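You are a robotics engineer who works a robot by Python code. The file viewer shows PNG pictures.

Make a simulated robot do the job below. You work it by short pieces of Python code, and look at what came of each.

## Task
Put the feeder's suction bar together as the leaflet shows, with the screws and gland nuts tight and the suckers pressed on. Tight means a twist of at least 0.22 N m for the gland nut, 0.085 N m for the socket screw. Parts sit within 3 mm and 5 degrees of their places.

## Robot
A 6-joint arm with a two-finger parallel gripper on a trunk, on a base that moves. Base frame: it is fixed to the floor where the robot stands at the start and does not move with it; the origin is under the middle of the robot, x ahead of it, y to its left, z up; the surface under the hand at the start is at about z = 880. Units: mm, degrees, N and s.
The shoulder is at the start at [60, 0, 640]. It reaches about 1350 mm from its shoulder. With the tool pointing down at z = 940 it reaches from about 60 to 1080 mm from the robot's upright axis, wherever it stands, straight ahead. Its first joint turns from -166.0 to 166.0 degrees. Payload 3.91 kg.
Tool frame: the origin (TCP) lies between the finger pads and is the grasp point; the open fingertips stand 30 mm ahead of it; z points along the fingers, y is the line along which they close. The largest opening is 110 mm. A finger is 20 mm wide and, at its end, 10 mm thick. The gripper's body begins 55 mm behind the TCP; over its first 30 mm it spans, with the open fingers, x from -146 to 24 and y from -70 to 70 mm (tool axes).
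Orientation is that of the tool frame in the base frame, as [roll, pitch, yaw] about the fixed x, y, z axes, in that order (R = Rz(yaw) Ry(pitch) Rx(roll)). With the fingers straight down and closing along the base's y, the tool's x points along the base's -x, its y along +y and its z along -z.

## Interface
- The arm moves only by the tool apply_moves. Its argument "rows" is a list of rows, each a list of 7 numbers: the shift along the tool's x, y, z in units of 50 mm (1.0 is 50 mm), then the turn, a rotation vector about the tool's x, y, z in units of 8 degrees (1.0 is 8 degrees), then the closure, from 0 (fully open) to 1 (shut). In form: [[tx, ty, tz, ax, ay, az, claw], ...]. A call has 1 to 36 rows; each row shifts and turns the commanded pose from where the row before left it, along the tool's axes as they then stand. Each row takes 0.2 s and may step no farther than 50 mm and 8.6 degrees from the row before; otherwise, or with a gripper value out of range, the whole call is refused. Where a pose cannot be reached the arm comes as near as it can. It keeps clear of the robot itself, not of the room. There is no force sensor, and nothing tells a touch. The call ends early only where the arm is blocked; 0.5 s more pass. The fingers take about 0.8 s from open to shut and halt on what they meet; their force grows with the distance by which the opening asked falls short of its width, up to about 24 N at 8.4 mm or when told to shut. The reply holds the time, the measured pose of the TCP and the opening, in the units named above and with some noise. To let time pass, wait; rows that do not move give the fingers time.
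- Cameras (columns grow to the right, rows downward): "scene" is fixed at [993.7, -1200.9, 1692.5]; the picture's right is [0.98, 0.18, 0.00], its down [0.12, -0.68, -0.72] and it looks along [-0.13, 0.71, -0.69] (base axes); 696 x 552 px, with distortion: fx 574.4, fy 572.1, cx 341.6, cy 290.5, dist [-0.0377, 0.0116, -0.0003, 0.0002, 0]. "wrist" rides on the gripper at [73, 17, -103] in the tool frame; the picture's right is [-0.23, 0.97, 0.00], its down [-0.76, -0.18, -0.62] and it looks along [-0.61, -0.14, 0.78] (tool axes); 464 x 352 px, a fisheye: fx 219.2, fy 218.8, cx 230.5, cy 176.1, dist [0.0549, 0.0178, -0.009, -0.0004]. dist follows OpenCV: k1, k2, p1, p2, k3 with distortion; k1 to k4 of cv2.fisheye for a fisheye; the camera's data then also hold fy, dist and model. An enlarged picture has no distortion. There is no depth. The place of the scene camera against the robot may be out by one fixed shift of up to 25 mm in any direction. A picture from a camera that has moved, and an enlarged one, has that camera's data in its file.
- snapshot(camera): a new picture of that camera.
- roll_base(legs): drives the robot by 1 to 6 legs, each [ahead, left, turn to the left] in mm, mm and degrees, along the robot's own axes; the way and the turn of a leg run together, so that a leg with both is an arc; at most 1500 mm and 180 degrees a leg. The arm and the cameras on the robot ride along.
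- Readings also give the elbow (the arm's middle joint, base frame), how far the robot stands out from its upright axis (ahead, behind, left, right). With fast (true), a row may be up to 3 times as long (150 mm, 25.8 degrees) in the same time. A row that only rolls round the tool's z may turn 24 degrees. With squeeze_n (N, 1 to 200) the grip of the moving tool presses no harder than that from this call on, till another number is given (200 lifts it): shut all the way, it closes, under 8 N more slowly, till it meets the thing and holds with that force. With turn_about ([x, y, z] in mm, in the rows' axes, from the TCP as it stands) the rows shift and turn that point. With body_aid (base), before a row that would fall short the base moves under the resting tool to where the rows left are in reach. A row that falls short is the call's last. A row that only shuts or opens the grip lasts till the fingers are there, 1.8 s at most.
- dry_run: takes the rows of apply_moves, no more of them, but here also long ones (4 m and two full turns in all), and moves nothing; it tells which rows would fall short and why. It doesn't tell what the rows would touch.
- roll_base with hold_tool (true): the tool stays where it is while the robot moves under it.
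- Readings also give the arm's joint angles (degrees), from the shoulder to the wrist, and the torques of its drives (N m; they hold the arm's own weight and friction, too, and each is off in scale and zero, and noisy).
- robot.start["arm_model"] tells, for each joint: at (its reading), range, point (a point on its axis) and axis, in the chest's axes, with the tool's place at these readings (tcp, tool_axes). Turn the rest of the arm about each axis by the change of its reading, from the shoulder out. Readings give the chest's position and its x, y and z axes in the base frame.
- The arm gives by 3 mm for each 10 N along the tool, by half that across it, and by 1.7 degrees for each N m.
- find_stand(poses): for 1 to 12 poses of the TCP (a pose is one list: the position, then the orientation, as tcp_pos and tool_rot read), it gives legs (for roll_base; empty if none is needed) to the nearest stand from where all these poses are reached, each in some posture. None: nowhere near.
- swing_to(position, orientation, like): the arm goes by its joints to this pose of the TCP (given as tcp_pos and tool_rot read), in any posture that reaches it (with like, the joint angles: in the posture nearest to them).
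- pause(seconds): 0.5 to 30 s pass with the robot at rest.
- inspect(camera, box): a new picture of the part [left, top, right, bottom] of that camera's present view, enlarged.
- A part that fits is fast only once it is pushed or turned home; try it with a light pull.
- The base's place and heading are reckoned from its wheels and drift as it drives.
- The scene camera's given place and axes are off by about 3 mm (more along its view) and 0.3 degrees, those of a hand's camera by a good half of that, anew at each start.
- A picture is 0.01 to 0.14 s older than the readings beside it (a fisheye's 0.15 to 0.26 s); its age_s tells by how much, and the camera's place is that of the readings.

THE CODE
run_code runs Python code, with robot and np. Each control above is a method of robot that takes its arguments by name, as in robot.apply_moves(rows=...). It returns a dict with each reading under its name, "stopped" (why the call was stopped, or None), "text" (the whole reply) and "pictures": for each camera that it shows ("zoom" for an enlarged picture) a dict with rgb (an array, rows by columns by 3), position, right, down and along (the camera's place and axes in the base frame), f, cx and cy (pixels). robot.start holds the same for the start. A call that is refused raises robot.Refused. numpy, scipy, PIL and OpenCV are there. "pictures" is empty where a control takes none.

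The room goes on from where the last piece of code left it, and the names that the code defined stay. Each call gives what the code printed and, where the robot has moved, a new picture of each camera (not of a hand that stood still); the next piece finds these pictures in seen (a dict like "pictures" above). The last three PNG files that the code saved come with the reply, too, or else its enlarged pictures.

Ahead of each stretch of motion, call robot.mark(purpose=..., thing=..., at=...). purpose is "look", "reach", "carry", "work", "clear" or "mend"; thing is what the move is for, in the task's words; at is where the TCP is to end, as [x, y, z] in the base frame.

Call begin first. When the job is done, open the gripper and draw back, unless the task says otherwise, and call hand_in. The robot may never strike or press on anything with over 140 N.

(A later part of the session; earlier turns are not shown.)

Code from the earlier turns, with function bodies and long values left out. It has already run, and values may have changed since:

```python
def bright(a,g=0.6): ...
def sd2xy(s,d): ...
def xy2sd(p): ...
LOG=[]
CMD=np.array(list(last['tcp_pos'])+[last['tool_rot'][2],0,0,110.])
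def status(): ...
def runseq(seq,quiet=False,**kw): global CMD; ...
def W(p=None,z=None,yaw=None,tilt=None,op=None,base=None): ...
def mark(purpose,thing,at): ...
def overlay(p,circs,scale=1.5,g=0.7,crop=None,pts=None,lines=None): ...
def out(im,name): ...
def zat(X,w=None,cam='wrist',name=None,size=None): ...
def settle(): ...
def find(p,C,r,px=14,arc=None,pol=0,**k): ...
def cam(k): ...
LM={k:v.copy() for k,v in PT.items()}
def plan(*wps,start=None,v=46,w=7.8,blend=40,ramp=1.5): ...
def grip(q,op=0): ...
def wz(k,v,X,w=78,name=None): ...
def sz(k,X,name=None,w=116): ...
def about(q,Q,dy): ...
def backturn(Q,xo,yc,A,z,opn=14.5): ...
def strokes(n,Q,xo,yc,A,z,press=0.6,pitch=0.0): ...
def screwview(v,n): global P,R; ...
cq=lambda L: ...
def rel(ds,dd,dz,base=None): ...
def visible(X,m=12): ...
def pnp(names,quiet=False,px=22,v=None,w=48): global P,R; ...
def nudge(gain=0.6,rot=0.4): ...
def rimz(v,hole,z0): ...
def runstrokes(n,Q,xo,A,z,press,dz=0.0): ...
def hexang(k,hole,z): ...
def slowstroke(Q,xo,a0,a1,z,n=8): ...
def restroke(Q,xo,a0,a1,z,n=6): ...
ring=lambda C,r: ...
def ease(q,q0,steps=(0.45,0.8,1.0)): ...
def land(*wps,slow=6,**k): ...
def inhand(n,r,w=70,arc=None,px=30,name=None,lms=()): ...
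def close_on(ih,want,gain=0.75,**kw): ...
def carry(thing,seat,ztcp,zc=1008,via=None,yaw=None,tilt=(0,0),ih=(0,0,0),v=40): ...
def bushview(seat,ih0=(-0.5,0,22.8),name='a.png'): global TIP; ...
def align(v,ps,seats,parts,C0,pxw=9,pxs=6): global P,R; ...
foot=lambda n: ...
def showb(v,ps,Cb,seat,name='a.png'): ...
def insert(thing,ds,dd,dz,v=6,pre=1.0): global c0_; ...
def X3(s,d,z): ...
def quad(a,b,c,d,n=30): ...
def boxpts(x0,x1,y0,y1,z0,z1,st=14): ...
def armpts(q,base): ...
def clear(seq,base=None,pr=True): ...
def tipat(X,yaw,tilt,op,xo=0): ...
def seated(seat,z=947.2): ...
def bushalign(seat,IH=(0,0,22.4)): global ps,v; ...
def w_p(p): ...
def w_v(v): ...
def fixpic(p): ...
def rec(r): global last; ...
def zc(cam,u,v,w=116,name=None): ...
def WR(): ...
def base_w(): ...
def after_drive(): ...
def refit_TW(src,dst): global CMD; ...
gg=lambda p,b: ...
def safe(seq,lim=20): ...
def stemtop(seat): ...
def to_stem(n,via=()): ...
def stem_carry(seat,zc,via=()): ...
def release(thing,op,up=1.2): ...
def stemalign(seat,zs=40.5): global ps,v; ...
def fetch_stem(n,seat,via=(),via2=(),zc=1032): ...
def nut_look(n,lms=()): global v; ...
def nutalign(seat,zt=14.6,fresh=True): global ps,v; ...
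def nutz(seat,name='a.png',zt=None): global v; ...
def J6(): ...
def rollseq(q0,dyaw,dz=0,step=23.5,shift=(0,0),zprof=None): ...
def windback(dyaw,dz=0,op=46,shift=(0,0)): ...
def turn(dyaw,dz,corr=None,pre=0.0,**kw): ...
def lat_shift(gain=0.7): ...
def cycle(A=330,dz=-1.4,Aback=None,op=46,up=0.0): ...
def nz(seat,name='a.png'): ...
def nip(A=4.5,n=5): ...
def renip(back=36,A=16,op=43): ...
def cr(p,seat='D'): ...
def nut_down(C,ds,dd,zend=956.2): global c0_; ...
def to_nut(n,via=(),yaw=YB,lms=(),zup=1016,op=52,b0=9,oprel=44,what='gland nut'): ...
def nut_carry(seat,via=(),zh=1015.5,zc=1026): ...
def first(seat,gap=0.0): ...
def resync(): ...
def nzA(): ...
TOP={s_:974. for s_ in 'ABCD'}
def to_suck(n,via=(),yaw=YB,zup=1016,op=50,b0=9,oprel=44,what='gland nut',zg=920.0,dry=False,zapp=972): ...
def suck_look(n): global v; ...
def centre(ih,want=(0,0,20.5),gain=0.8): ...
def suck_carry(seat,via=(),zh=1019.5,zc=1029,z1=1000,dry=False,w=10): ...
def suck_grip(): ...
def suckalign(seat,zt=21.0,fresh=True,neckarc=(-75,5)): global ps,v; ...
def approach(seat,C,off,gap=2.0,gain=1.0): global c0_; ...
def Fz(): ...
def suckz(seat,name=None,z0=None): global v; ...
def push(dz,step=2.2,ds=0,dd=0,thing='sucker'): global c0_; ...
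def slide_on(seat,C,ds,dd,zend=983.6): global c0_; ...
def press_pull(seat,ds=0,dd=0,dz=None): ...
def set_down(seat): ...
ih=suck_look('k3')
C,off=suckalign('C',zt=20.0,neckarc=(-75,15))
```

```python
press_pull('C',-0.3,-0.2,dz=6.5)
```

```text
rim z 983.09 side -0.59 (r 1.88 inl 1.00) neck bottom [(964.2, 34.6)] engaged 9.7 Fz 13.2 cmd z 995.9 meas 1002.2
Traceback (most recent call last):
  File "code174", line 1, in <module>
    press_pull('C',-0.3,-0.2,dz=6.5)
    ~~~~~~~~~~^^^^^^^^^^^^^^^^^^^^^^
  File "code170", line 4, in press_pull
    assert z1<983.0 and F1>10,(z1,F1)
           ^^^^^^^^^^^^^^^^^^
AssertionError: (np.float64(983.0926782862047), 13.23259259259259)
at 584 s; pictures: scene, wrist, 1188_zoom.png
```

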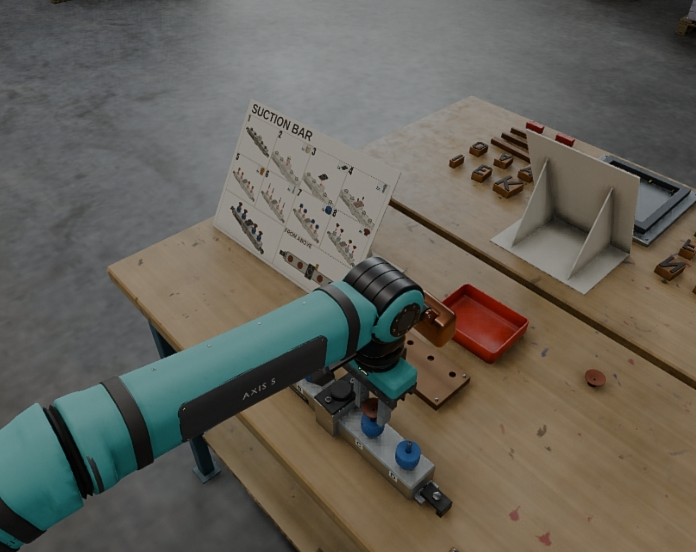

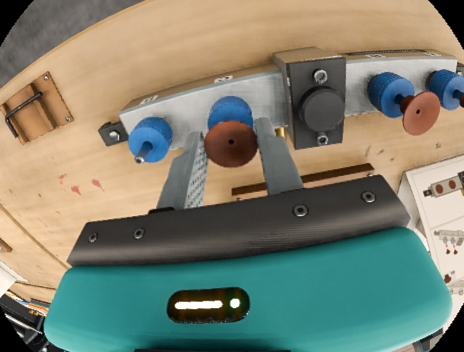

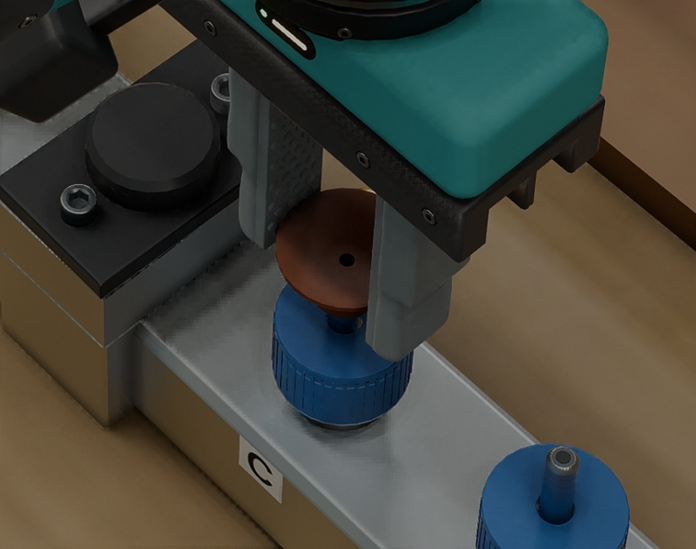

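```python
def press_pull(seat,ds=0,dd=0,dz=None):
    dz=(17-max(Fz(),0))/2.8+0.3 if dz is None else dz
    push(dz,step=1.4,ds=ds,dd=dd);z1=suckz(seat,z0=982);F1=Fz()
    assert z1<983.5 and F1>10,(z1,F1)
    push(-(F1/2.7+5.5+1.7),step=2.6);z2=suckz(seat,'a.png',z0=987.5);status()
    return z1,z2
press_pull('C',0.35,0.1,dz=1.7)
```

```text
rim z 983.46 side 0.19 (r 1.88 inl 1.00) neck bottom [(964.9, 34.0)] engaged 9.3 Fz 19.7 cmd z 994.2 meas 1001.2
rim z 987.91 side -0.52 (r 1.89 inl 1.00) neck bottom [(969.0, 45.8)] engaged 4.9 Fz -7.3 cmd z 1008.7 meas 1007.5
t 586.8 tcp [ 938.02 -694.39 1007.5 ] sd [689.02 133.69] meas-cmd [ 0.62 -0.01 -1.2 ] rot [ 0.06  0.08 -0.07] open 34.8 stop None
   J [3.1, -14.1, 0.0, 110.2, 0.1, 83.8, -3.0] T [1.32, -15.88, 0.25, -23.66, 0.01, -0.11, -0.01]
at 587 s; pictures: scene, wrist, a.png
```

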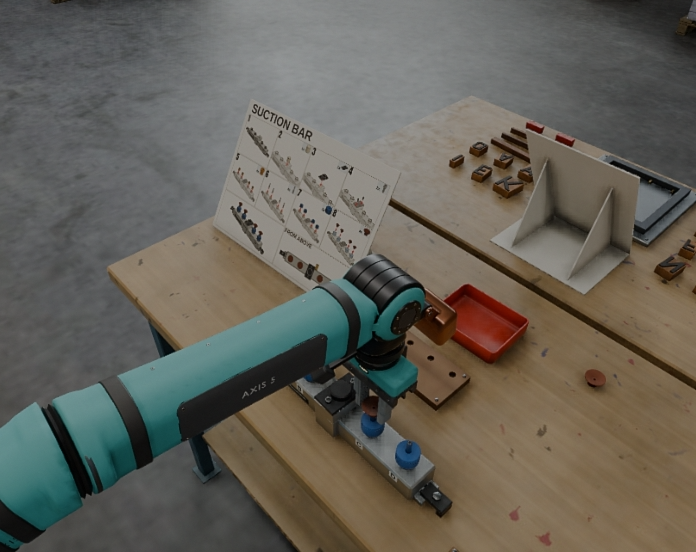

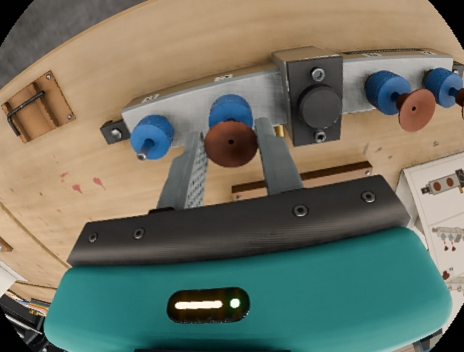

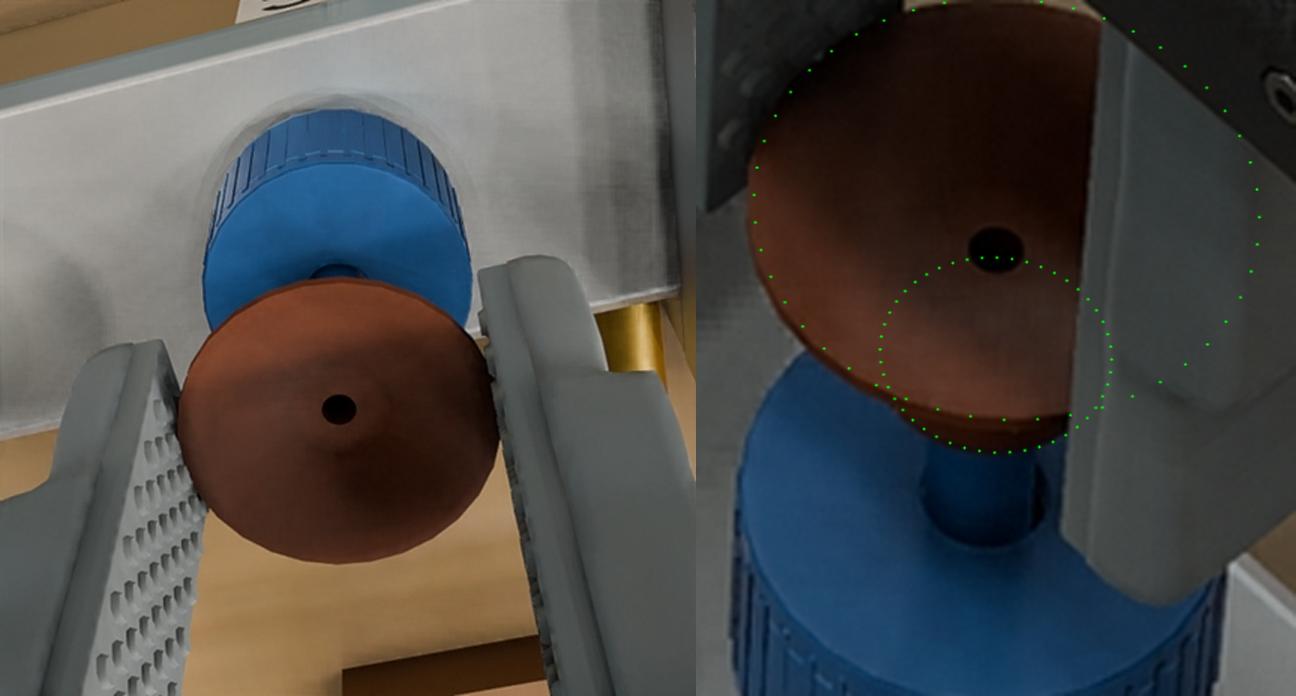

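```python
def set_down(seat):
    push(-Fz()/2.7+5.3+0.8,step=2.9);zr=suckz(seat,z0=982.5);status();assert zr<983.8
    TOP[seat]=983.;resync()
set_down('C')
ih=to_suck('k4',via=[np.r_[sd2xy(735,235),1021]],zup=1023,oprel=47,op=52,what='sucker',b0=7)
```

```text
rim z 983.57 side -0.43 (r 1.88 inl 1.00) neck bottom [(964.7, 34.7)] engaged 9.2 Fz 4.3 cmd z 999.9 meas 1002.8
t 588.6 tcp [ 938.2  -692.78 1002.8 ] sd [688.19 135.07] meas-cmd [0.8  1.59 2.91] rot [-0.08  0.06 -0.07] open 34.8 stop None
   J [3.0, -13.9, 0.0, 110.7, 0.0, 83.3, -2.9] T [1.1, -9.6, 0.38, -17.68, 0.15, -0.34, -0.01]
  F t,r 0.3 -1.0
resync [0.91 1.87 1.71]
15 rows {('fingers', 'bench'): (10, 14), ('fingers', 'stems'): (59, 5), ('fingers', 'bar'): (29, 0)}
[[688.0, 134.0, 1015.0, -127.0, 47.0], [702.0, 163.0, 1022.0, -127.0, 52.0], [719.0, 201.0, 1022.0, -127.0, 52.0], [736.0, 238.0, 1019.0, -127.0, 52.0], [754.0, 275.0, 1014.0, -127.0, 52.0], [771.0, 312.0, 1007.0, -127.0, 52.0], [789.0, 348.0, 1001.0, -127.0, 52.0], [806.0, 385.0, 994.0, -127.0, 52.0], [824.0, 422.0, 988.0, -127.0, 52.0], [841.0, 459.0, 981.0, -127.0, 52.0], [858.0, 495.0, 973.0, -127.0, 52.0], [865.0, 508.0, 941.0, -127.0, 52.0], [865.0, 508.0, 928.0, -127.0, 52.0], [865.0, 508.0, 923.0, -127.0, 52.0], [865.0, 508.0, 920.0, -127.0, 52.0]]
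t 593.7 tcp [1306.06 -506.95  916.2 ] sd [866.9  506.43] meas-cmd [ 0.65 -2.91 -3.8 ] rot [-0.1   0.2  -0.07] open 51.6 stop None
   J [13.9, 25.3, 0.0, 72.5, 0.1, 82.2, -13.8] T [1.32, -49.35, 0.08, -20.07, 0.12, -0.27, -0.01]
u172 [] P [1306.44 -506.28  917.13] err s,d,z [ 2.18 -1.15 -2.87] rot [-0.1   0.18 -0.04] res 0.00
rim [0.34 0.61 0.  ] 17.88 0.99 [-1.9   2.25 18.29]
by size [-2.24  2.19 18.86]
hole r 1.9390345162352054 1.0 depth 5.456146008024005 side -0.004498080796325188
at 594 s; pictures: scene, wrist, c.png
```

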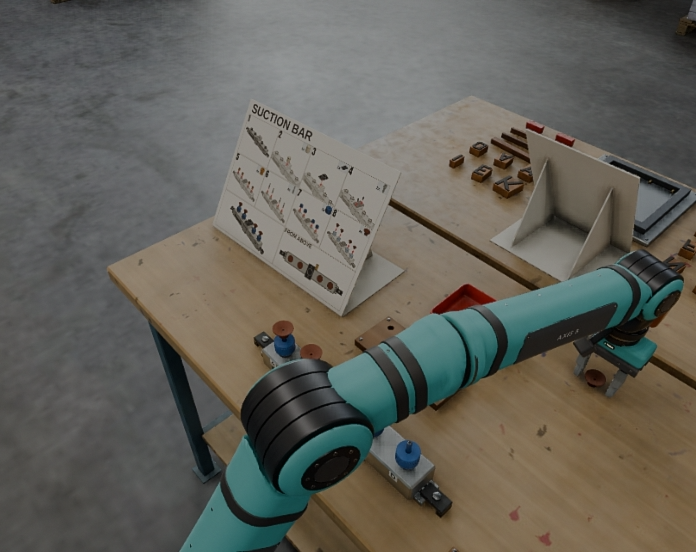

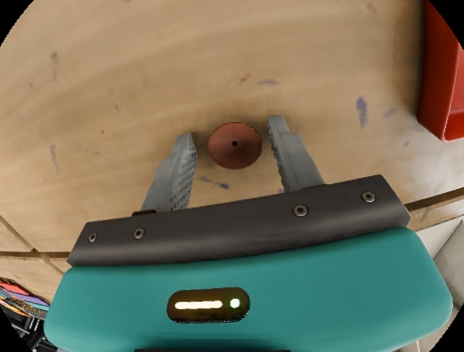

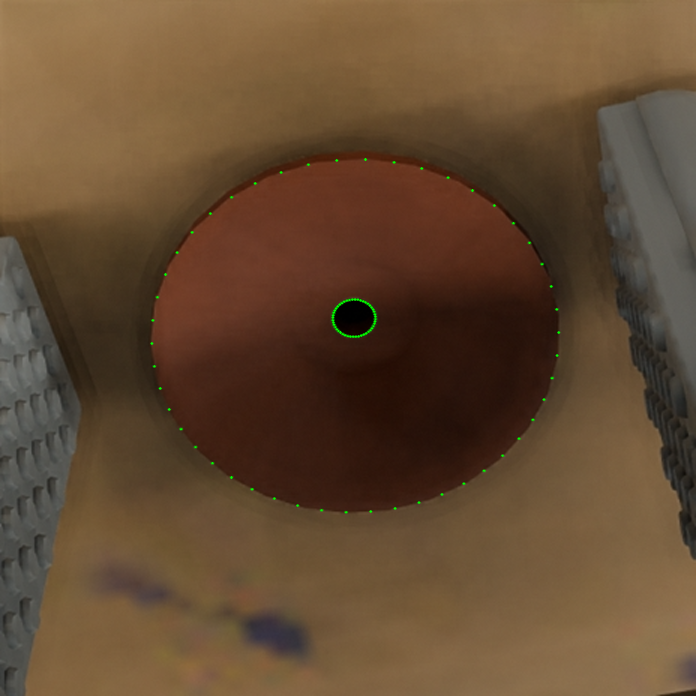

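```python
nudge(0.8);centre(ih,want=(0.0,0,20.3),gain=0.9);ih=suck_look('k4')
assert abs(ih[1])<0.7 and abs(ih[0])<2
suck_grip()
suck_carry('D',via=[],z1=1005,zc=1028,zh=1018.8)
C,off=suckalign('D',zt=19.8,neckarc=(-60,25))
```

```text
u173 [] P [1305.77 -504.38  919.67] err s,d,z [ 0.75 -0.99  0.93] rot [-0.01  0.13 -0.01] res 0.00
rim [0.62 1.07 0.  ] 18.09 0.99 [-1.34  0.61 20.83]
by size [-0.8   0.73 19.9 ]
hole r 1.954772867947817 1.0 depth 5.509966984364919 side -0.008740593617994175
gripped 34.6
16 rows {('fingers', 'bench'): (20, 0), ('fingers', 'bar'): (43, 15)}
[[864.0, 509.0, 930.0, -127.0], [864.0, 509.0, 963.0, -127.0], [860.0, 494.0, 996.0, -127.0], [851.0, 461.0, 1008.0, -127.0], [841.0, 425.0, 1010.0, -127.0], [832.0, 389.0, 1012.0, -127.0], [822.0, 354.0, 1015.0, -127.0], [812.0, 318.0, 1017.0, -127.0], [802.0, 282.0, 1019.0, -127.0], [792.0, 246.0, 1021.0, -127.0], [783.0, 210.0, 1023.0, -127.0], [773.0, 174.0, 1026.0, -127.0], [764.0, 143.0, 1027.0, -127.0], [762.0, 134.0, 1023.0, -127.0], [762.0, 134.0, 1020.0, -127.0], [762.0, 134.0, 1019.0, -127.0]]
t 600.7 tcp [ 995.35 -737.46 1019.3 ] sd [760.73 134.41] meas-cmd [-0.83  0.66  0.5 ] rot [ 0.04  0.22 -0.07] open 34.6 stop None
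   J [12.0, -13.1, 0.0, 108.1, 0.1, 85.1, -12.0] T [1.15, -12.59, 0.4, -19.93, 0.09, -0.29, -0.01]
u174 ['shF', 'shR'] P [ 994.8  -738.39 1019.36] err s,d,z [-0.94 -1.05  0.56] rot [-0.06  0.2  -0.  ] res 0.19
hole in hand [-0.91 -0.1  25.3 ] 1.9165660788606318 1.0
  skip seat 0.5757575757575758
  res [ 0.1 -0.1 -0.5  0.4 -0.   0.3  0.4 -0.2  0.1 -0.1 -0.2 -0.3] [('w', 5.5, 1.0), ('s', 5.5, 1.0), ('w', 0, 0.91), ('s', 18.4, 0.82)]
  C [ 994.91 -738.09 1000.73] in hand [-0.29  0.07 18.7 ] hand err [-1.33 -0.21  0.64]
rim [-0.04 -0.23] neck [-0.01 -0.04] 0.82 hole [-0.    0.09]
off [-1.03 -0.75] gap 7.933640881709721
at 601 s; pictures: scene, wrist, c.png, a.png
```

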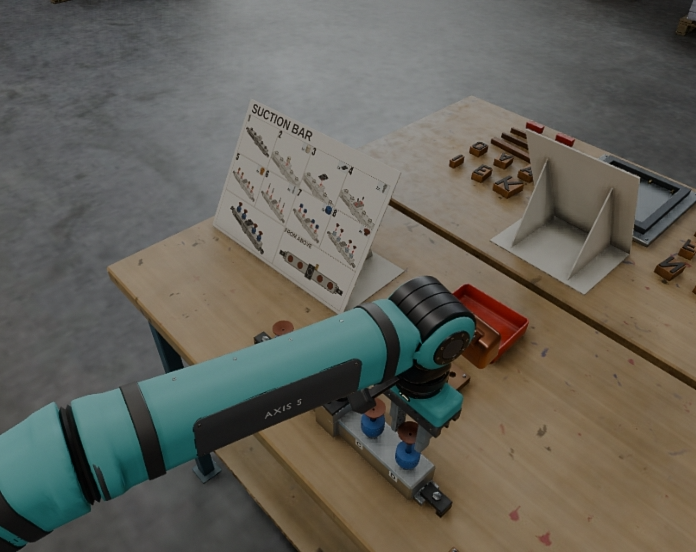

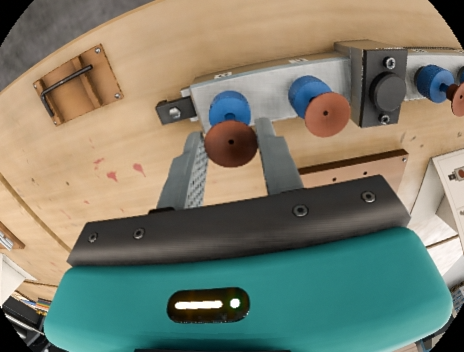

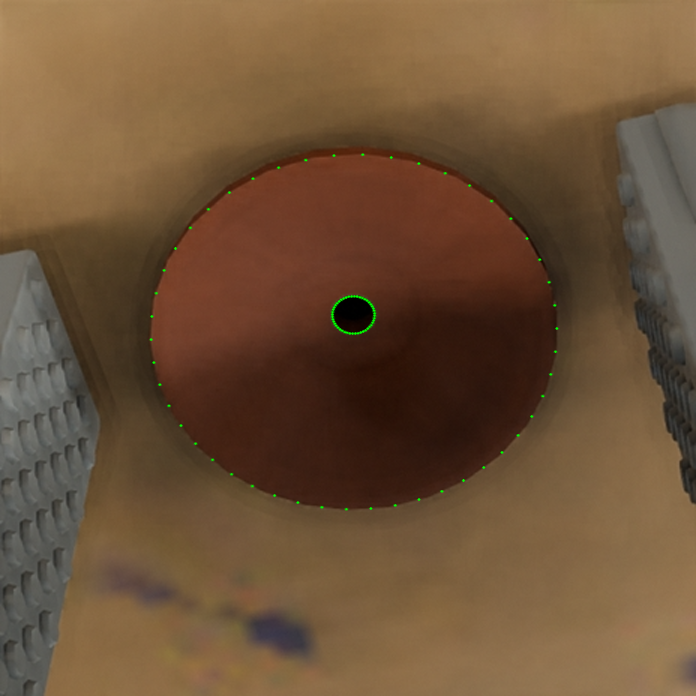

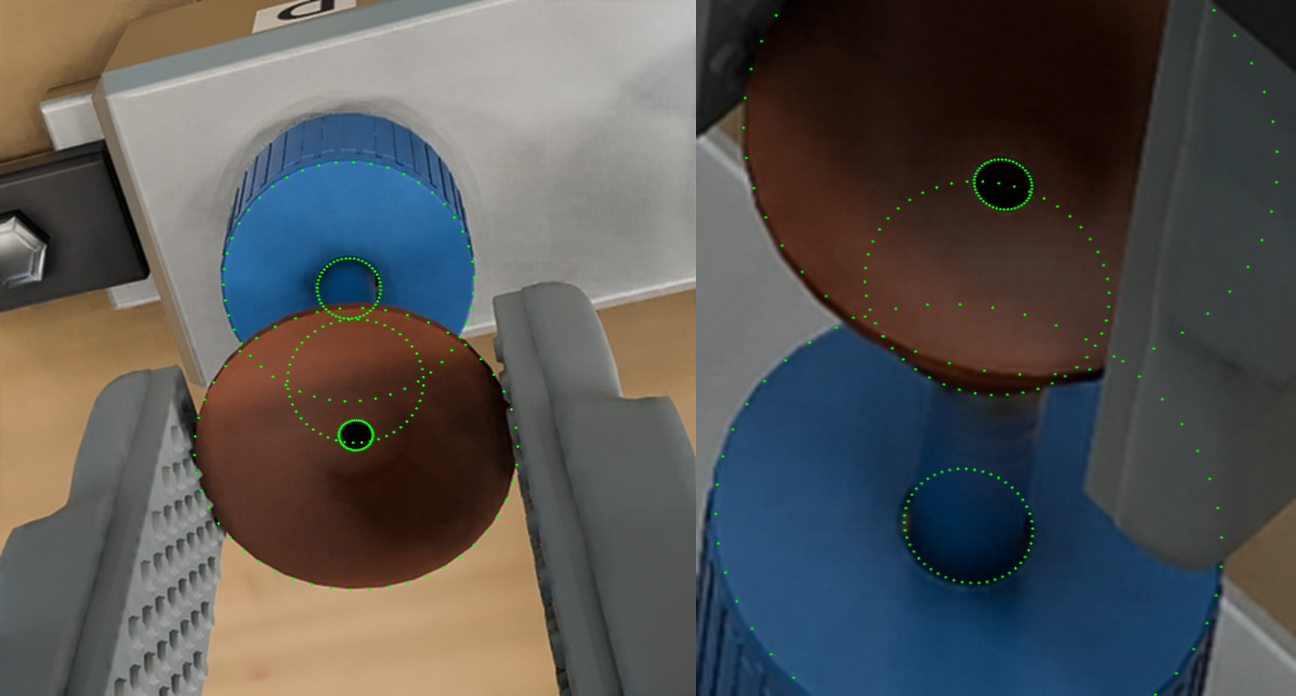

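```python
zr=slide_on('D',C,0.85,0.6)
```

```text
rim z 983.92 side -0.05 (r 1.90 inl 1.00) neck bottom [(965.3, 35.1)] engaged 8.9 Fz 2.8 cmd z 1002.3 meas 1003.6
t 603.0 tcp [ 996.46 -737.85 1003.6 ] sd [761.84 134.78] meas-cmd [0.57 0.53 1.29] rot [ 0.04  0.22 -0.07] open 34.6 stop None
   J [12.1, -13.0, 0.0, 109.7, 0.1, 83.3, -12.1] T [1.08, -11.57, 0.43, -18.5, 0.11, -0.35, -0.01]
at 603 s; pictures: scene, wrist, a.png
```

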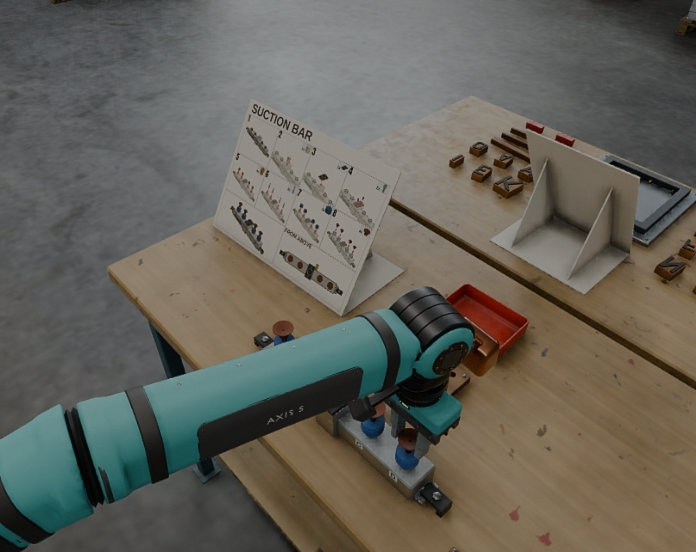

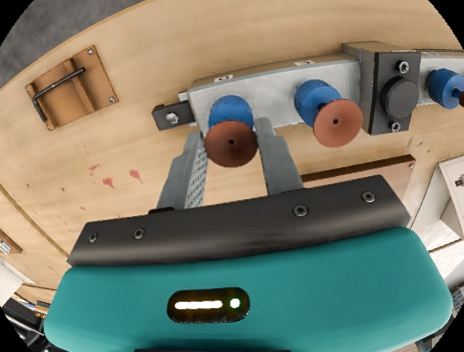

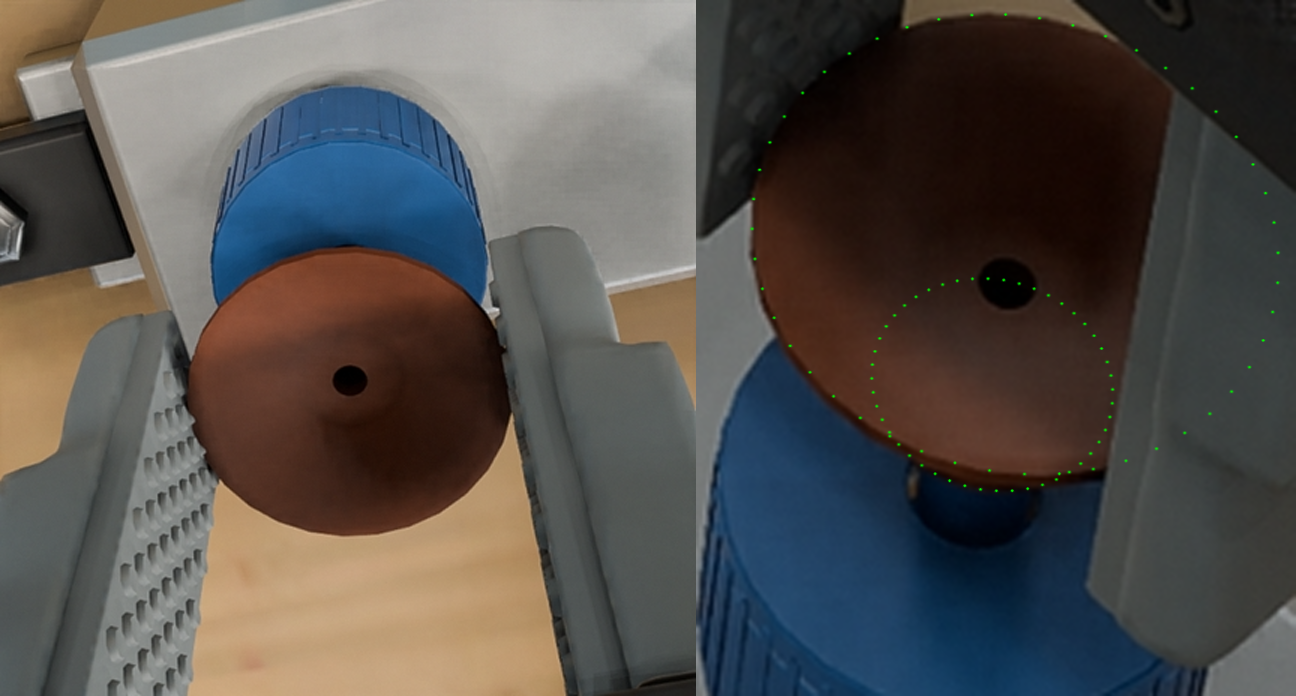

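```python
push(6.8,step=1.4);z1=suckz('D',z0=982);F1=Fz()
assert z1<984.2 and F1>10,(z1,F1)
push(-(F1/2.7+5.2+1.6),step=2.6);z2=suckz('D','a.png',z0=987.5);status()
```

```text
rim z 982.67 side 0.48 (r 1.89 inl 1.00) neck bottom [(966.5, 33.8)] engaged 10.1 Fz 18.5 cmd z 995.5 meas 1003.1
rim z 988.36 side 0.54 (r 1.89 inl 1.00) neck bottom [(969.9, 45.0)] engaged 4.4 Fz -4.9 cmd z 1009.2 meas 1006.8
t 606.6 tcp [ 997.97 -738.43 1006.8 ] sd [763.39 135.24] meas-cmd [ 2.07 -0.05 -2.36] rot [-0.26  0.32 -0.07] open 34.6 stop None
   J [12.1, -12.8, 0.0, 109.2, 0.0, 83.9, -12.1] T [1.02, -15.39, 0.18, -23.42, 0.26, -0.91, -0.01]
at 607 s; pictures: scene, wrist, a.png
```

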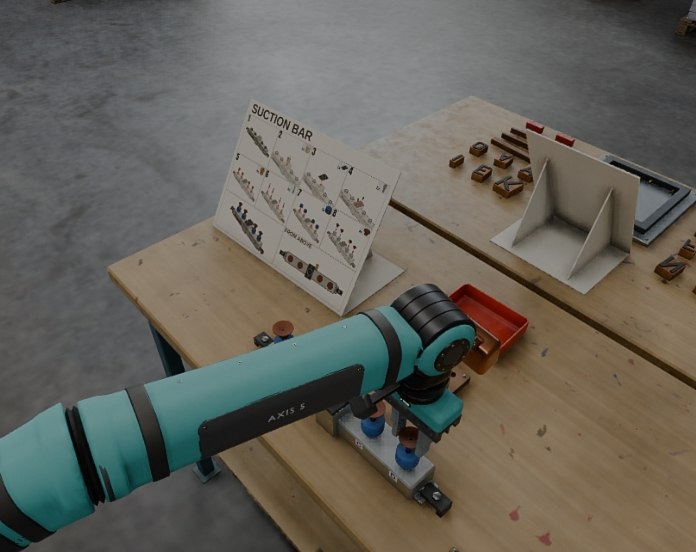

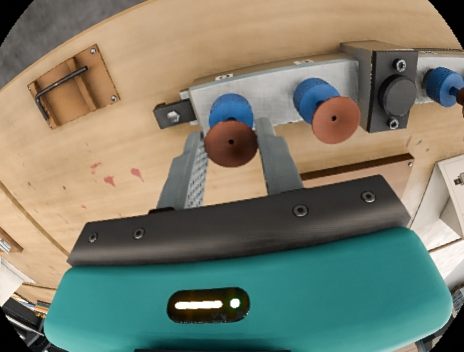

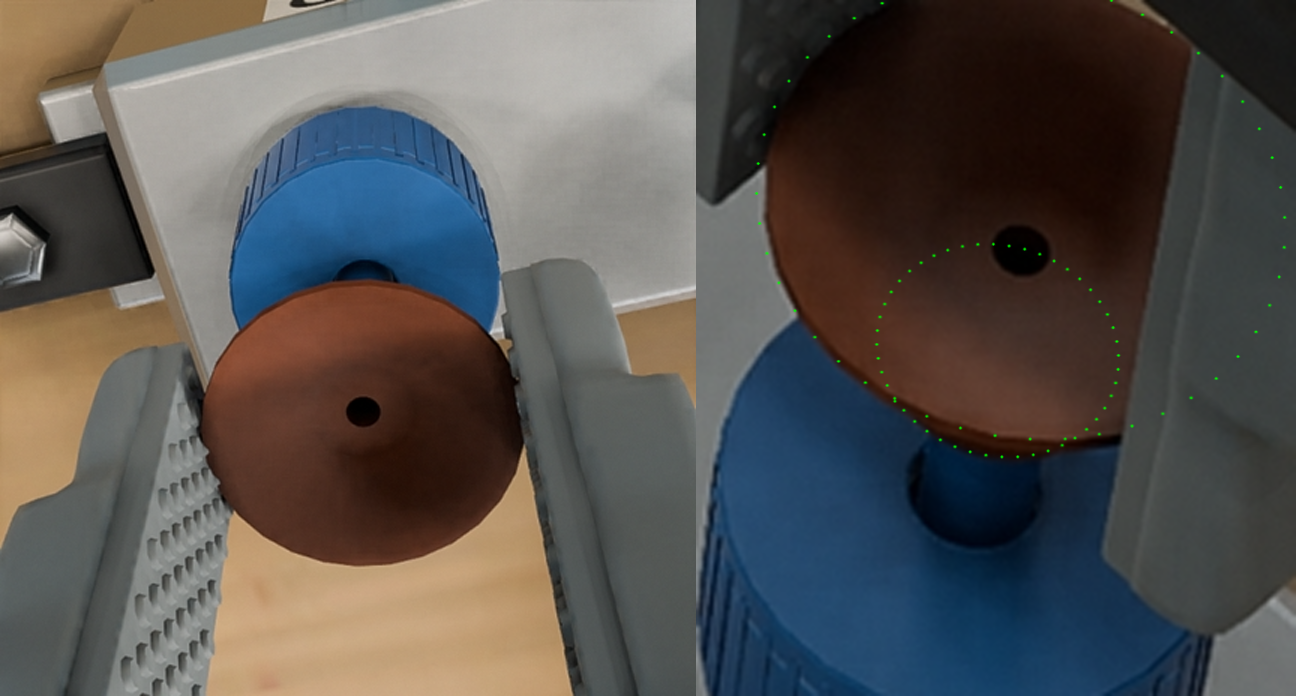

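```python
push(-Fz()/2.7+5.4+0.8,step=2.9,ds=-0.4,dd=-0.4);zr=suckz('D',z0=982.5);status();TOP['D']=983.
print(LOG[-1].keys())
for l in LOG:
    try:
        T=l['joint torques'] if 'joint torques' in l else l['T']
        c=l.get('cmd')
        if c is None: continue
        s_,d_=xy2sd(c)
        if abs(s_-617)<14 and 90<d_<180 and c[2]<990: print(l['t'],np.round([s_,d_,c[2],c[3],c[6]],1),l.get('opening'),T[6],T[3])
    except Exception as ex: pass
```

```text
rim z 983.33 side -0.13 (r 1.90 inl 1.00) neck bottom [(967.3, 33.4)] engaged 9.5 Fz 3.1 cmd z 1001.1 meas 1002.2
t 608.2 tcp [ 997.85 -737.43 1002.2 ] sd [762.69 135.96] meas-cmd [2.52 1.02 1.06] rot [ 0.08 -0.06 -0.07] open 34.6 stop None
   J [12.1, -13.0, 0.0, 109.9, 0.0, 83.0, -12.0] T [0.62, -11.42, 0.33, -18.67, 0.64, -0.61, -0.04]
dict_keys(['stopped', 't', 'tcp_pos', 'tool_rot', 'opening', 'joint angles', 'joint torques', 'elbow', 'robot x, y, heading', 'stands out', 'chest position', 'chest axes', 'raw', 'cmd'])
23.9 [ 616.7  134.1  973.  -127.5    0. ] 26.2 0.06 -18.82
24.4 [ 616.7  134.1  973.  -127.5    0. ] 26.2 0.01 -18.87
25.4 [ 616.7  134.1  975.  -127.5   52. ] 51.9 0.0 -19.94
34.8 [ 616.5  136.9  976.4 -127.7    0. ] 35.2 -0.01 -19.07
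35.3 [ 616.5  136.9  976.4 -127.7    0. ] 35.2 -0.01 -18.98
35.9 [ 616.3  137.8  974.9 -127.7    0. ] 35.2 0.01 -17.82
36.4 [ 616.3  137.8  974.9 -127.7    0. ] 35.2 -0.01 -17.29
37.2 [ 616.2  137.5  977.7 -127.7    0. ] 35.2 0.03 -20.5
37.7 [ 616.2  137.5  977.7 -127.7    0. ] 35.2 0.01 -20.01
38.3 [ 616.2  138.3  975.5 -127.7    0. ] 35.2 -0.02 -19.47
38.8 [ 616.2  138.3  975.5 -127.7    0. ] 35.2 0.01 -19.06
39.6 [ 616.1  137.3  977.4 -127.6   46. ] 46.1 -0.04 -20.16
45.5 [ 616.8  137.9  979.8 -127.9    0. ] 35.4 -0.01 -19.5
46.0 [ 616.8  137.9  979.8 -127.9    0. ] 35.4 -0.05 -19.02
46.2 [ 617.1  136.9  980.3 -127.9    0. ] 35.4 -0.05 -17.7
46.7 [ 617.1  136.9  980.3 -127.9    0. ] 35.4 -0.02 -17.73
47.3 [ 617.   137.3  980.3 -127.9   48. ] 48.6 0.02 -19.88
60.3 [ 616.   100.1  984.9 -127.3    0. ] 8.5 0.04 -19.8
60.8 [ 616.   100.1  984.9 -127.3    0. ] 8.5 -0.01 -19.9
61.6 [ 616.   100.1  979.4 -127.3    0. ] 8.4 -0.01 -13.87
62.1 [ 616.   100.1  979.4 -127.3    0. ] 8.4 -0.02 -13.62
68.9 [ 612.6  100.7  980.3 -163.2    0. ] 8.8 -0.01 -16.79
69.4 [ 612.6  100.7  980.3 -163.2    0. ] 8.8 0.04 -16.6
78.1 [ 612.6  100.7  980.3 -163.2    0. ] 8.8 -0.02 -18.36
84.0 [ 612.6  100.7  980.3 -163.2    0. ] 8.4 0.01 -17.16
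84.5 [ 612.6  100.7  980.3 -163.2    0. ] 8.4 0.02 -17.36
93.0 [ 612.4  100.9  979.8 -165.2    0. ] 8.5 -0.01 -19.8
101.7 [ 612.4  100.9  979.5 -165.2    0. ] 8.3 0.0 -20.36
110.4 [ 612.4  100.9  979.2 -165.2    0. ] 8.9 0.05 -17.72
119.3 [ 612.4  100.9  978.9 -165.2    0. ] 8.7 0.01 -20.42
119.8 [ 612.4  100.9  978.9 -165.2    0. ] 8.7 0.09 -20.71
121.6 [ 616.9   98.5  978.9 -127.2   24. ] 23.5 -0.03 -20.04
133.6 [ 617.   166.8  984.7 -127.3    0. ] 8.4 -0.04 -19.62
134.1 [ 617.   166.8  984.7 -127.3    0. ] 8.4 0.0 -20.06
134.9 [ 617.1  166.8  980.3 -127.3    0. ] 8.4 -0.02 -19.06
135.4 [ 617.1  166.8  980.3 -127.3    0. ] 8.3 0.01 -19.46
143.5 [612.3 166.2 981.6 -90.2  14.5] 14.8 -0.04 -20.11
152.4 [612.2 166.2 981.  -89.2  14.5] 14.4 0.03 -19.63
161.5 [612.2 166.2 980.9 -89.2  14.5] 15.0 -0.01 -19.64
170.7 [612.2 166.2 980.8 -89.2  14.5] 14.4 -0.06 -20.16
179.8 [612.2 166.2 980.6 -89.2  14.5] 14.5 -0.01 -19.66
188.7 [612.2 166.2 980.5 -89.2  14.5] 14.7 -0.04 -20.2
197.8 [612.2 166.2 980.2 -89.2  14.5] 14.6 0.04 -19.62
200.6 [ 620.5  166.1  979.8 -162.2    0. ] 8.8 0.02 -20.72
201.1 [ 620.5  166.1  979.8 -162.2    0. ] 8.7 0.04 -20.85
204.6 [ 618.8  165.6  979.9 -150.2    0. ] 7.7 0.07 -20.37
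205.1 [ 618.8  165.6  979.9 -150.2    0. ] 7.7 0.09 -20.44
206.0 [ 618.8  165.6  971.9 -150.2    0. ] 7.7 0.01 -7.77
206.5 [ 618.8  165.6  971.9 -150.2    0. ] 7.7 0.03 -7.84
208.0 [ 618.6  165.6  980.2 -154.2    0. ] 8.1 0.1 -18.97
208.5 [ 618.6  165.6  980.2 -154.2    0. ] 8.1 0.11 -19.08
209.0 [ 618.6  165.6  980.2 -154.2    0. ] 8.1 0.07 -19.33
209.5 [ 618.6  165.6  980.2 -154.2    0. ] 8.1 0.06 -19.25
210.1 [ 618.6  165.6  980.2 -154.2    0. ] 8.1 0.03 -19.44
210.6 [ 618.6  165.6  980.2 -154.2    0. ] 8.1 0.06 -19.24
211.1 [ 618.8  165.6  980.2 -154.2   19. ] 19.0 0.01 -20.08
213.6 [ 619.9  100.1  981.  -102.2   19. ] 19.0 -0.03 -19.76
220.0 [621.  101.  980.1 -91.2  14.5] 14.1 -0.04 -19.74
222.5 [ 614.9  100.6  979.8 -145.2    0. ] 7.5 0.09 -20.2
223.0 [ 614.9  100.6  979.8 -145.2    0. ] 7.5 0.04 -20.01
224.3 [ 613.7  100.7  980.  -151.2    0. ] 7.5 0.12 -20.0
224.8 [ 613.7  100.7  980.  -151.2    0. ] 7.9 0.14 -20.0
225.6 [ 613.8  100.1  980.5 -151.    19. ] 19.0 0.03 -19.93
at 608 s; pictures: scene, wrist, 1238_zoom.png
```

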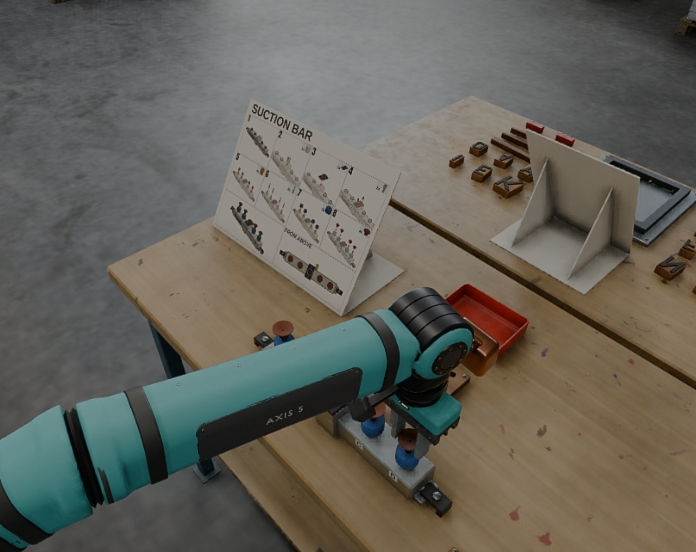

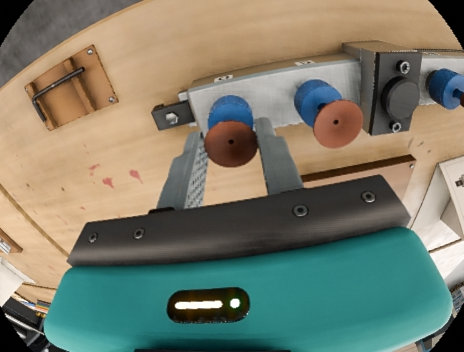

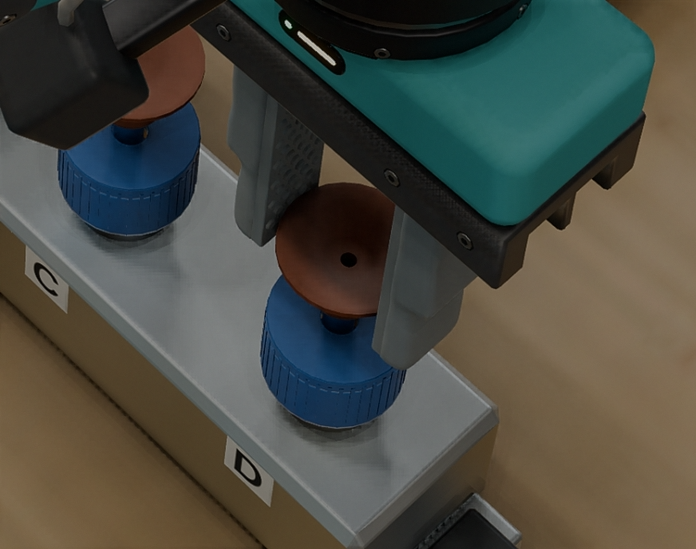

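```python
resync()
h=W(sd2xy(775,150),1140,op=70);mark('clear','sucker',h)
q0=grip(CMD,50)[0];runseq(q0[None],quiet=True)
seq=plan(W(z=1045),h,blend=25,v=40);safe(seq);runseq(seq,quiet=True);settle();status()
v=pnp(['shF','shR'])
pw=zat(X3(640,134,950),230);out(overlay(pw,[],2.0),'a.png')
ims=[]
for s_ in 'AC':
    sz('fin'+s_,np.r_[(LM[s_][:2]+LM[chr(ord(s_)+1)][:2])/2,955]);ims.append(bright(cam('fin'+s_)['rgb'],0.65))
out(np.hstack(ims),'b.png')
```

```text
F t,r 1.7 -2.0
resync [2.63 1.83 0.22]
6 rows {('fingers', 'bar'): (41, 0)}
t 611.1 tcp [1016.4  -733.76 1141.3 ] sd [775.17 150.17] meas-cmd [0.24 0.03 1.3 ] rot [-0.08  0.06 -0.07] open 69.6 stop None
   J [13.3, -10.2, 0.0, 92.9, 0.0, 97.2, -13.2] T [0.86, -14.93, 0.35, -19.3, 0.08, -0.37, 0.01]
u175 ['shF', 'shR'] P [1016.02 -734.35 1140.04] err s,d,z [ 0.22 -0.53  0.04] rot [-0.09  0.11  0.04] res 0.23
at 611 s; pictures: scene, wrist, a.png, b.png
```

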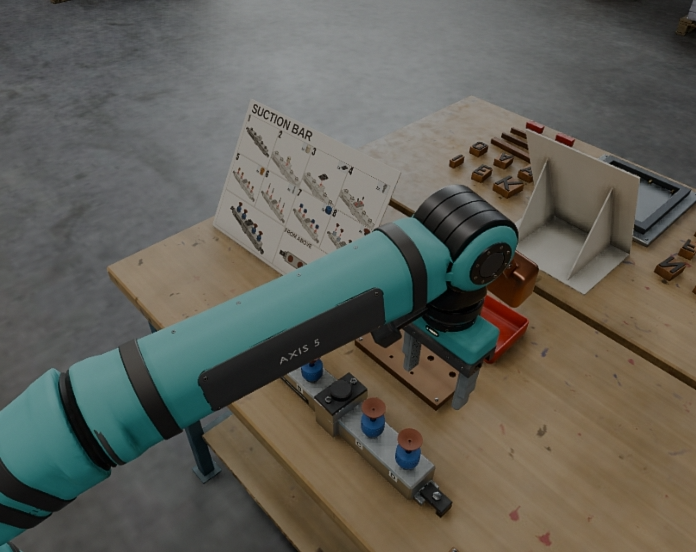

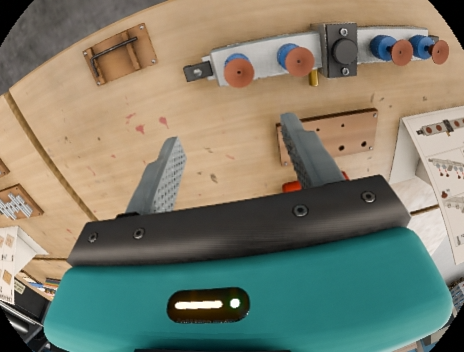

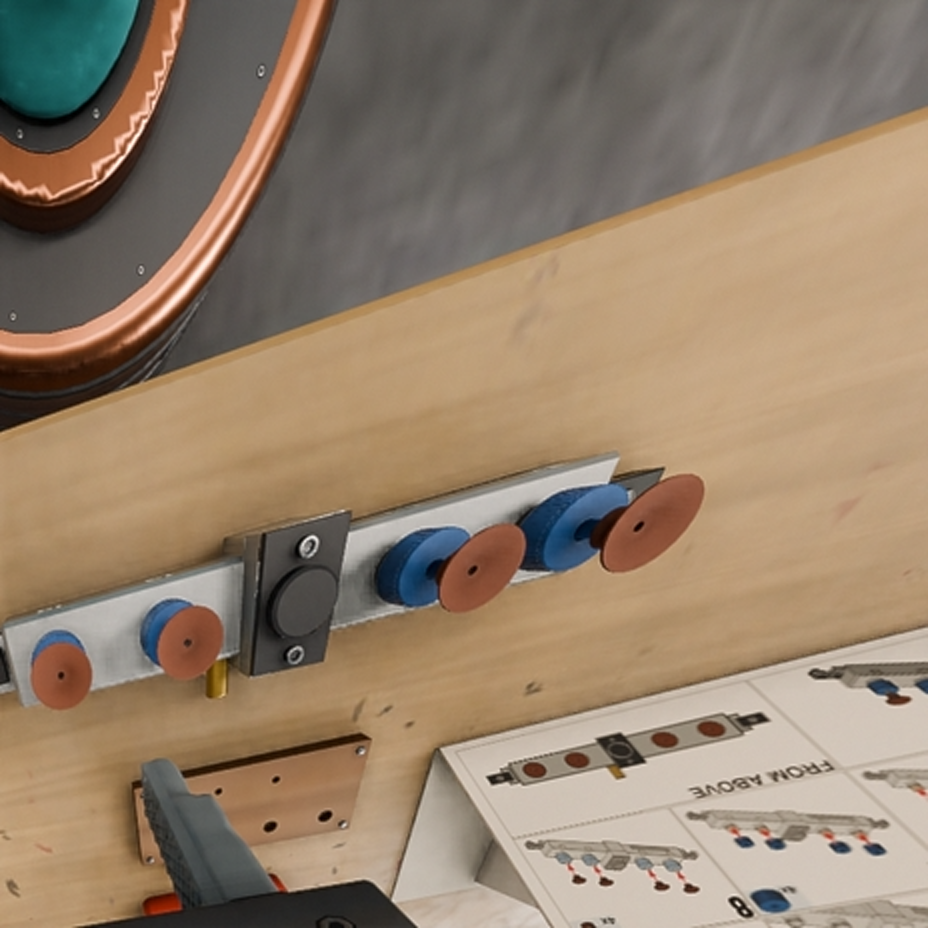

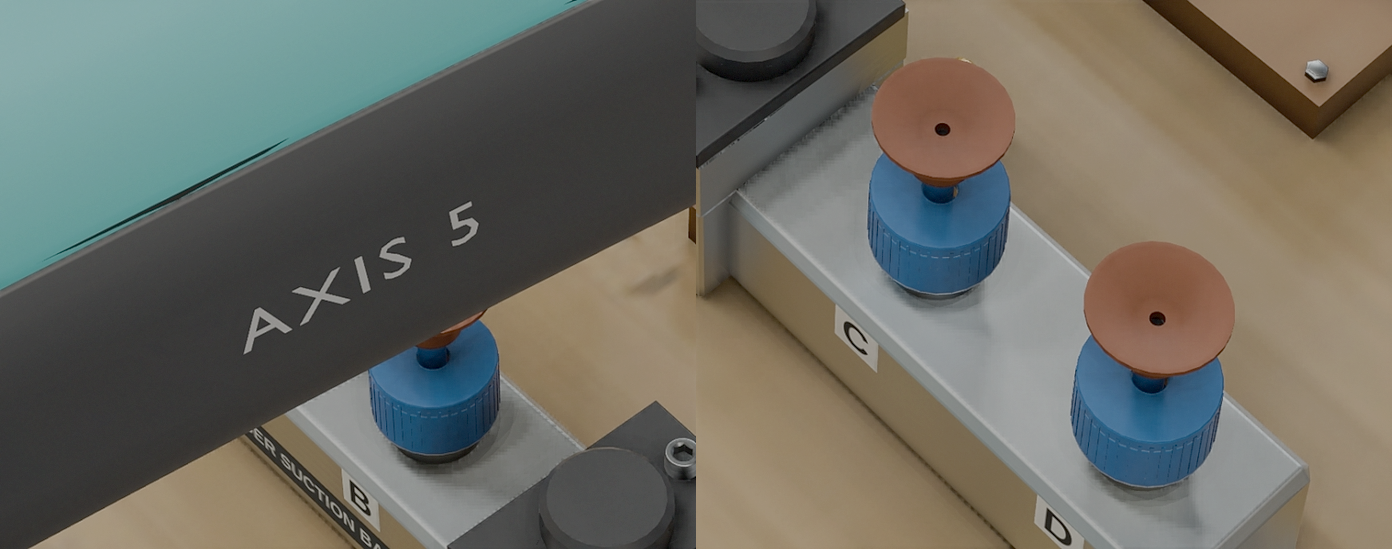

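```python
ims=[]
for s_ in 'ABCD':
    wz('fw'+s_,v,np.r_[LM[s_][:2],972],58);pw=cam('fw'+s_)
    f=find(pw,np.r_[LM[s_][:2],982.8],17.96,10,rng=3);g=find(pw,np.r_[LM[s_][:2],951.8],17.75,8,arc=(-70,70),fixr=True)
    print(s_,'sucker rim off',xy2sd(f['C'])-xy2sd(LM[s_]),round(f['r'],2),round(f['inl'],2),'nut off',xy2sd(g['C'])-xy2sd(LM[s_]))
    ims.append(overlay(pw,[(np.r_[LM[s_][:2],982.8],17.96),(np.r_[LM[s_][:2],951.8],17.75)],0.8))
for s_ in 'CD': suckz(s_,z0=982.8)
out(np.hstack(ims[::-1]),'a.png')
a=robot.start['pictures']['scene']['rgb'];b=robot.snapshot(camera='scene')['pictures']['scene']['rgb']
out(np.hstack([bright(a,0.75),bright(b,0.75)]),'b.png')
```

```text
A sucker rim off [ 0.22 -0.63] 17.94 0.83 nut off [ 0.56 -0.52]
B sucker rim off [-0.27 -0.06] 18.16 0.77 nut off [ 0.42 -0.22]
C sucker rim off [-0.13 -0.25] 17.99 0.85 nut off [ 0.21 -0.04]
D sucker rim off [-0.04 -0.29] 18.0 0.94 nut off [-0.3  -0.48]
rim z 983.15 side -0.50 (r 1.89 inl 1.00) neck bottom [(964.4, 42.1)] engaged 9.6 Fz 1.4 cmd z 1140.0 meas 1141.3
rim z 983.10 side -0.51 (r 1.90 inl 1.00) neck bottom [(967.0, 40.9)] engaged 9.7 Fz 1.4 cmd z 1140.0 meas 1141.3
at 611 s; pictures: a.png, b.png
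```

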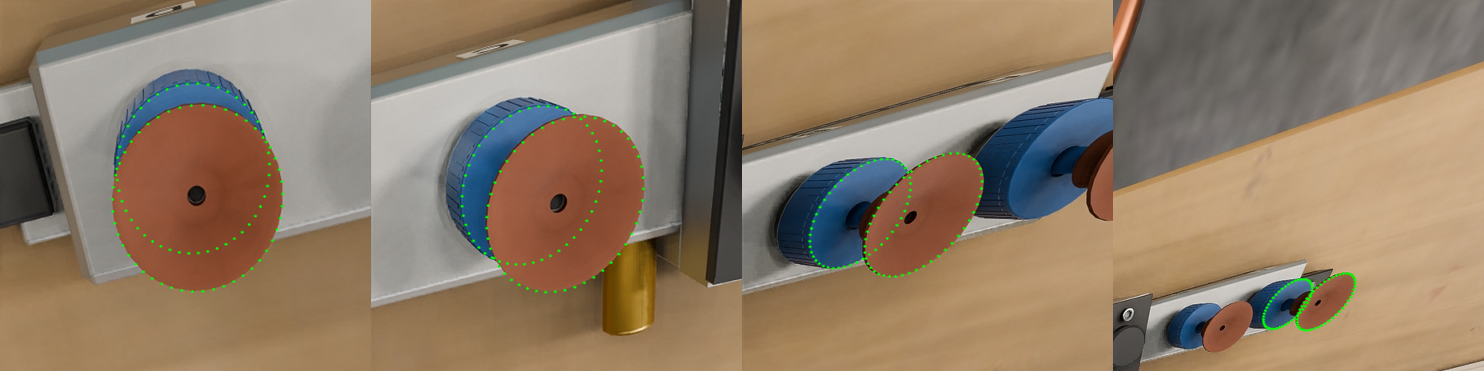

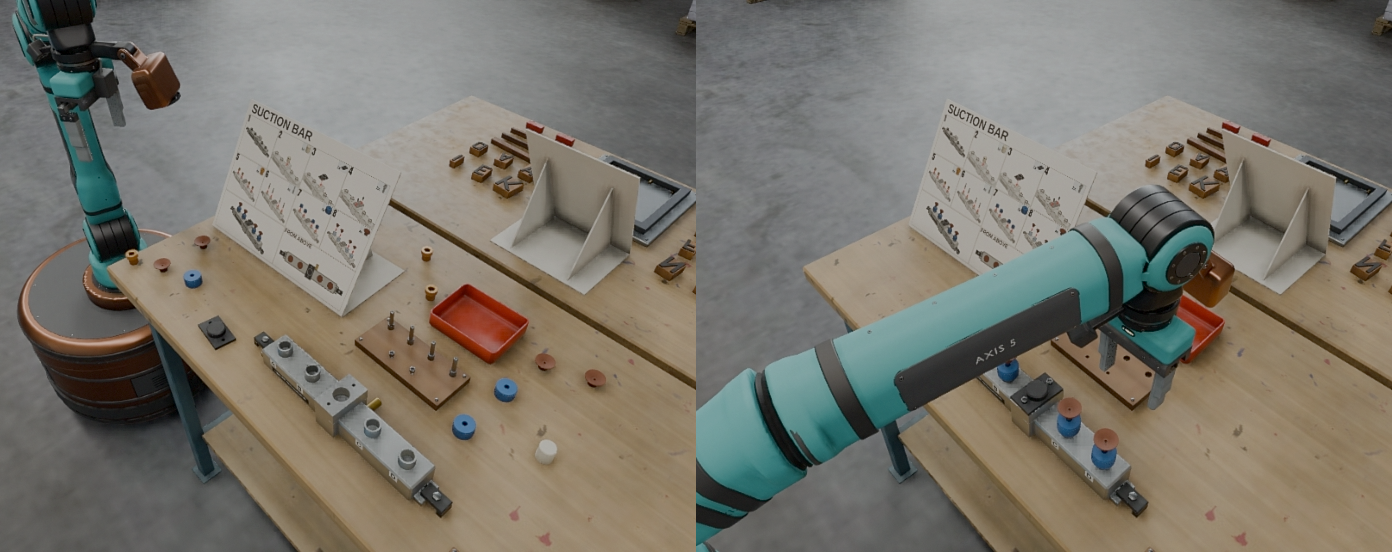

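Request:
hand_in()

```text
Handed in.
```

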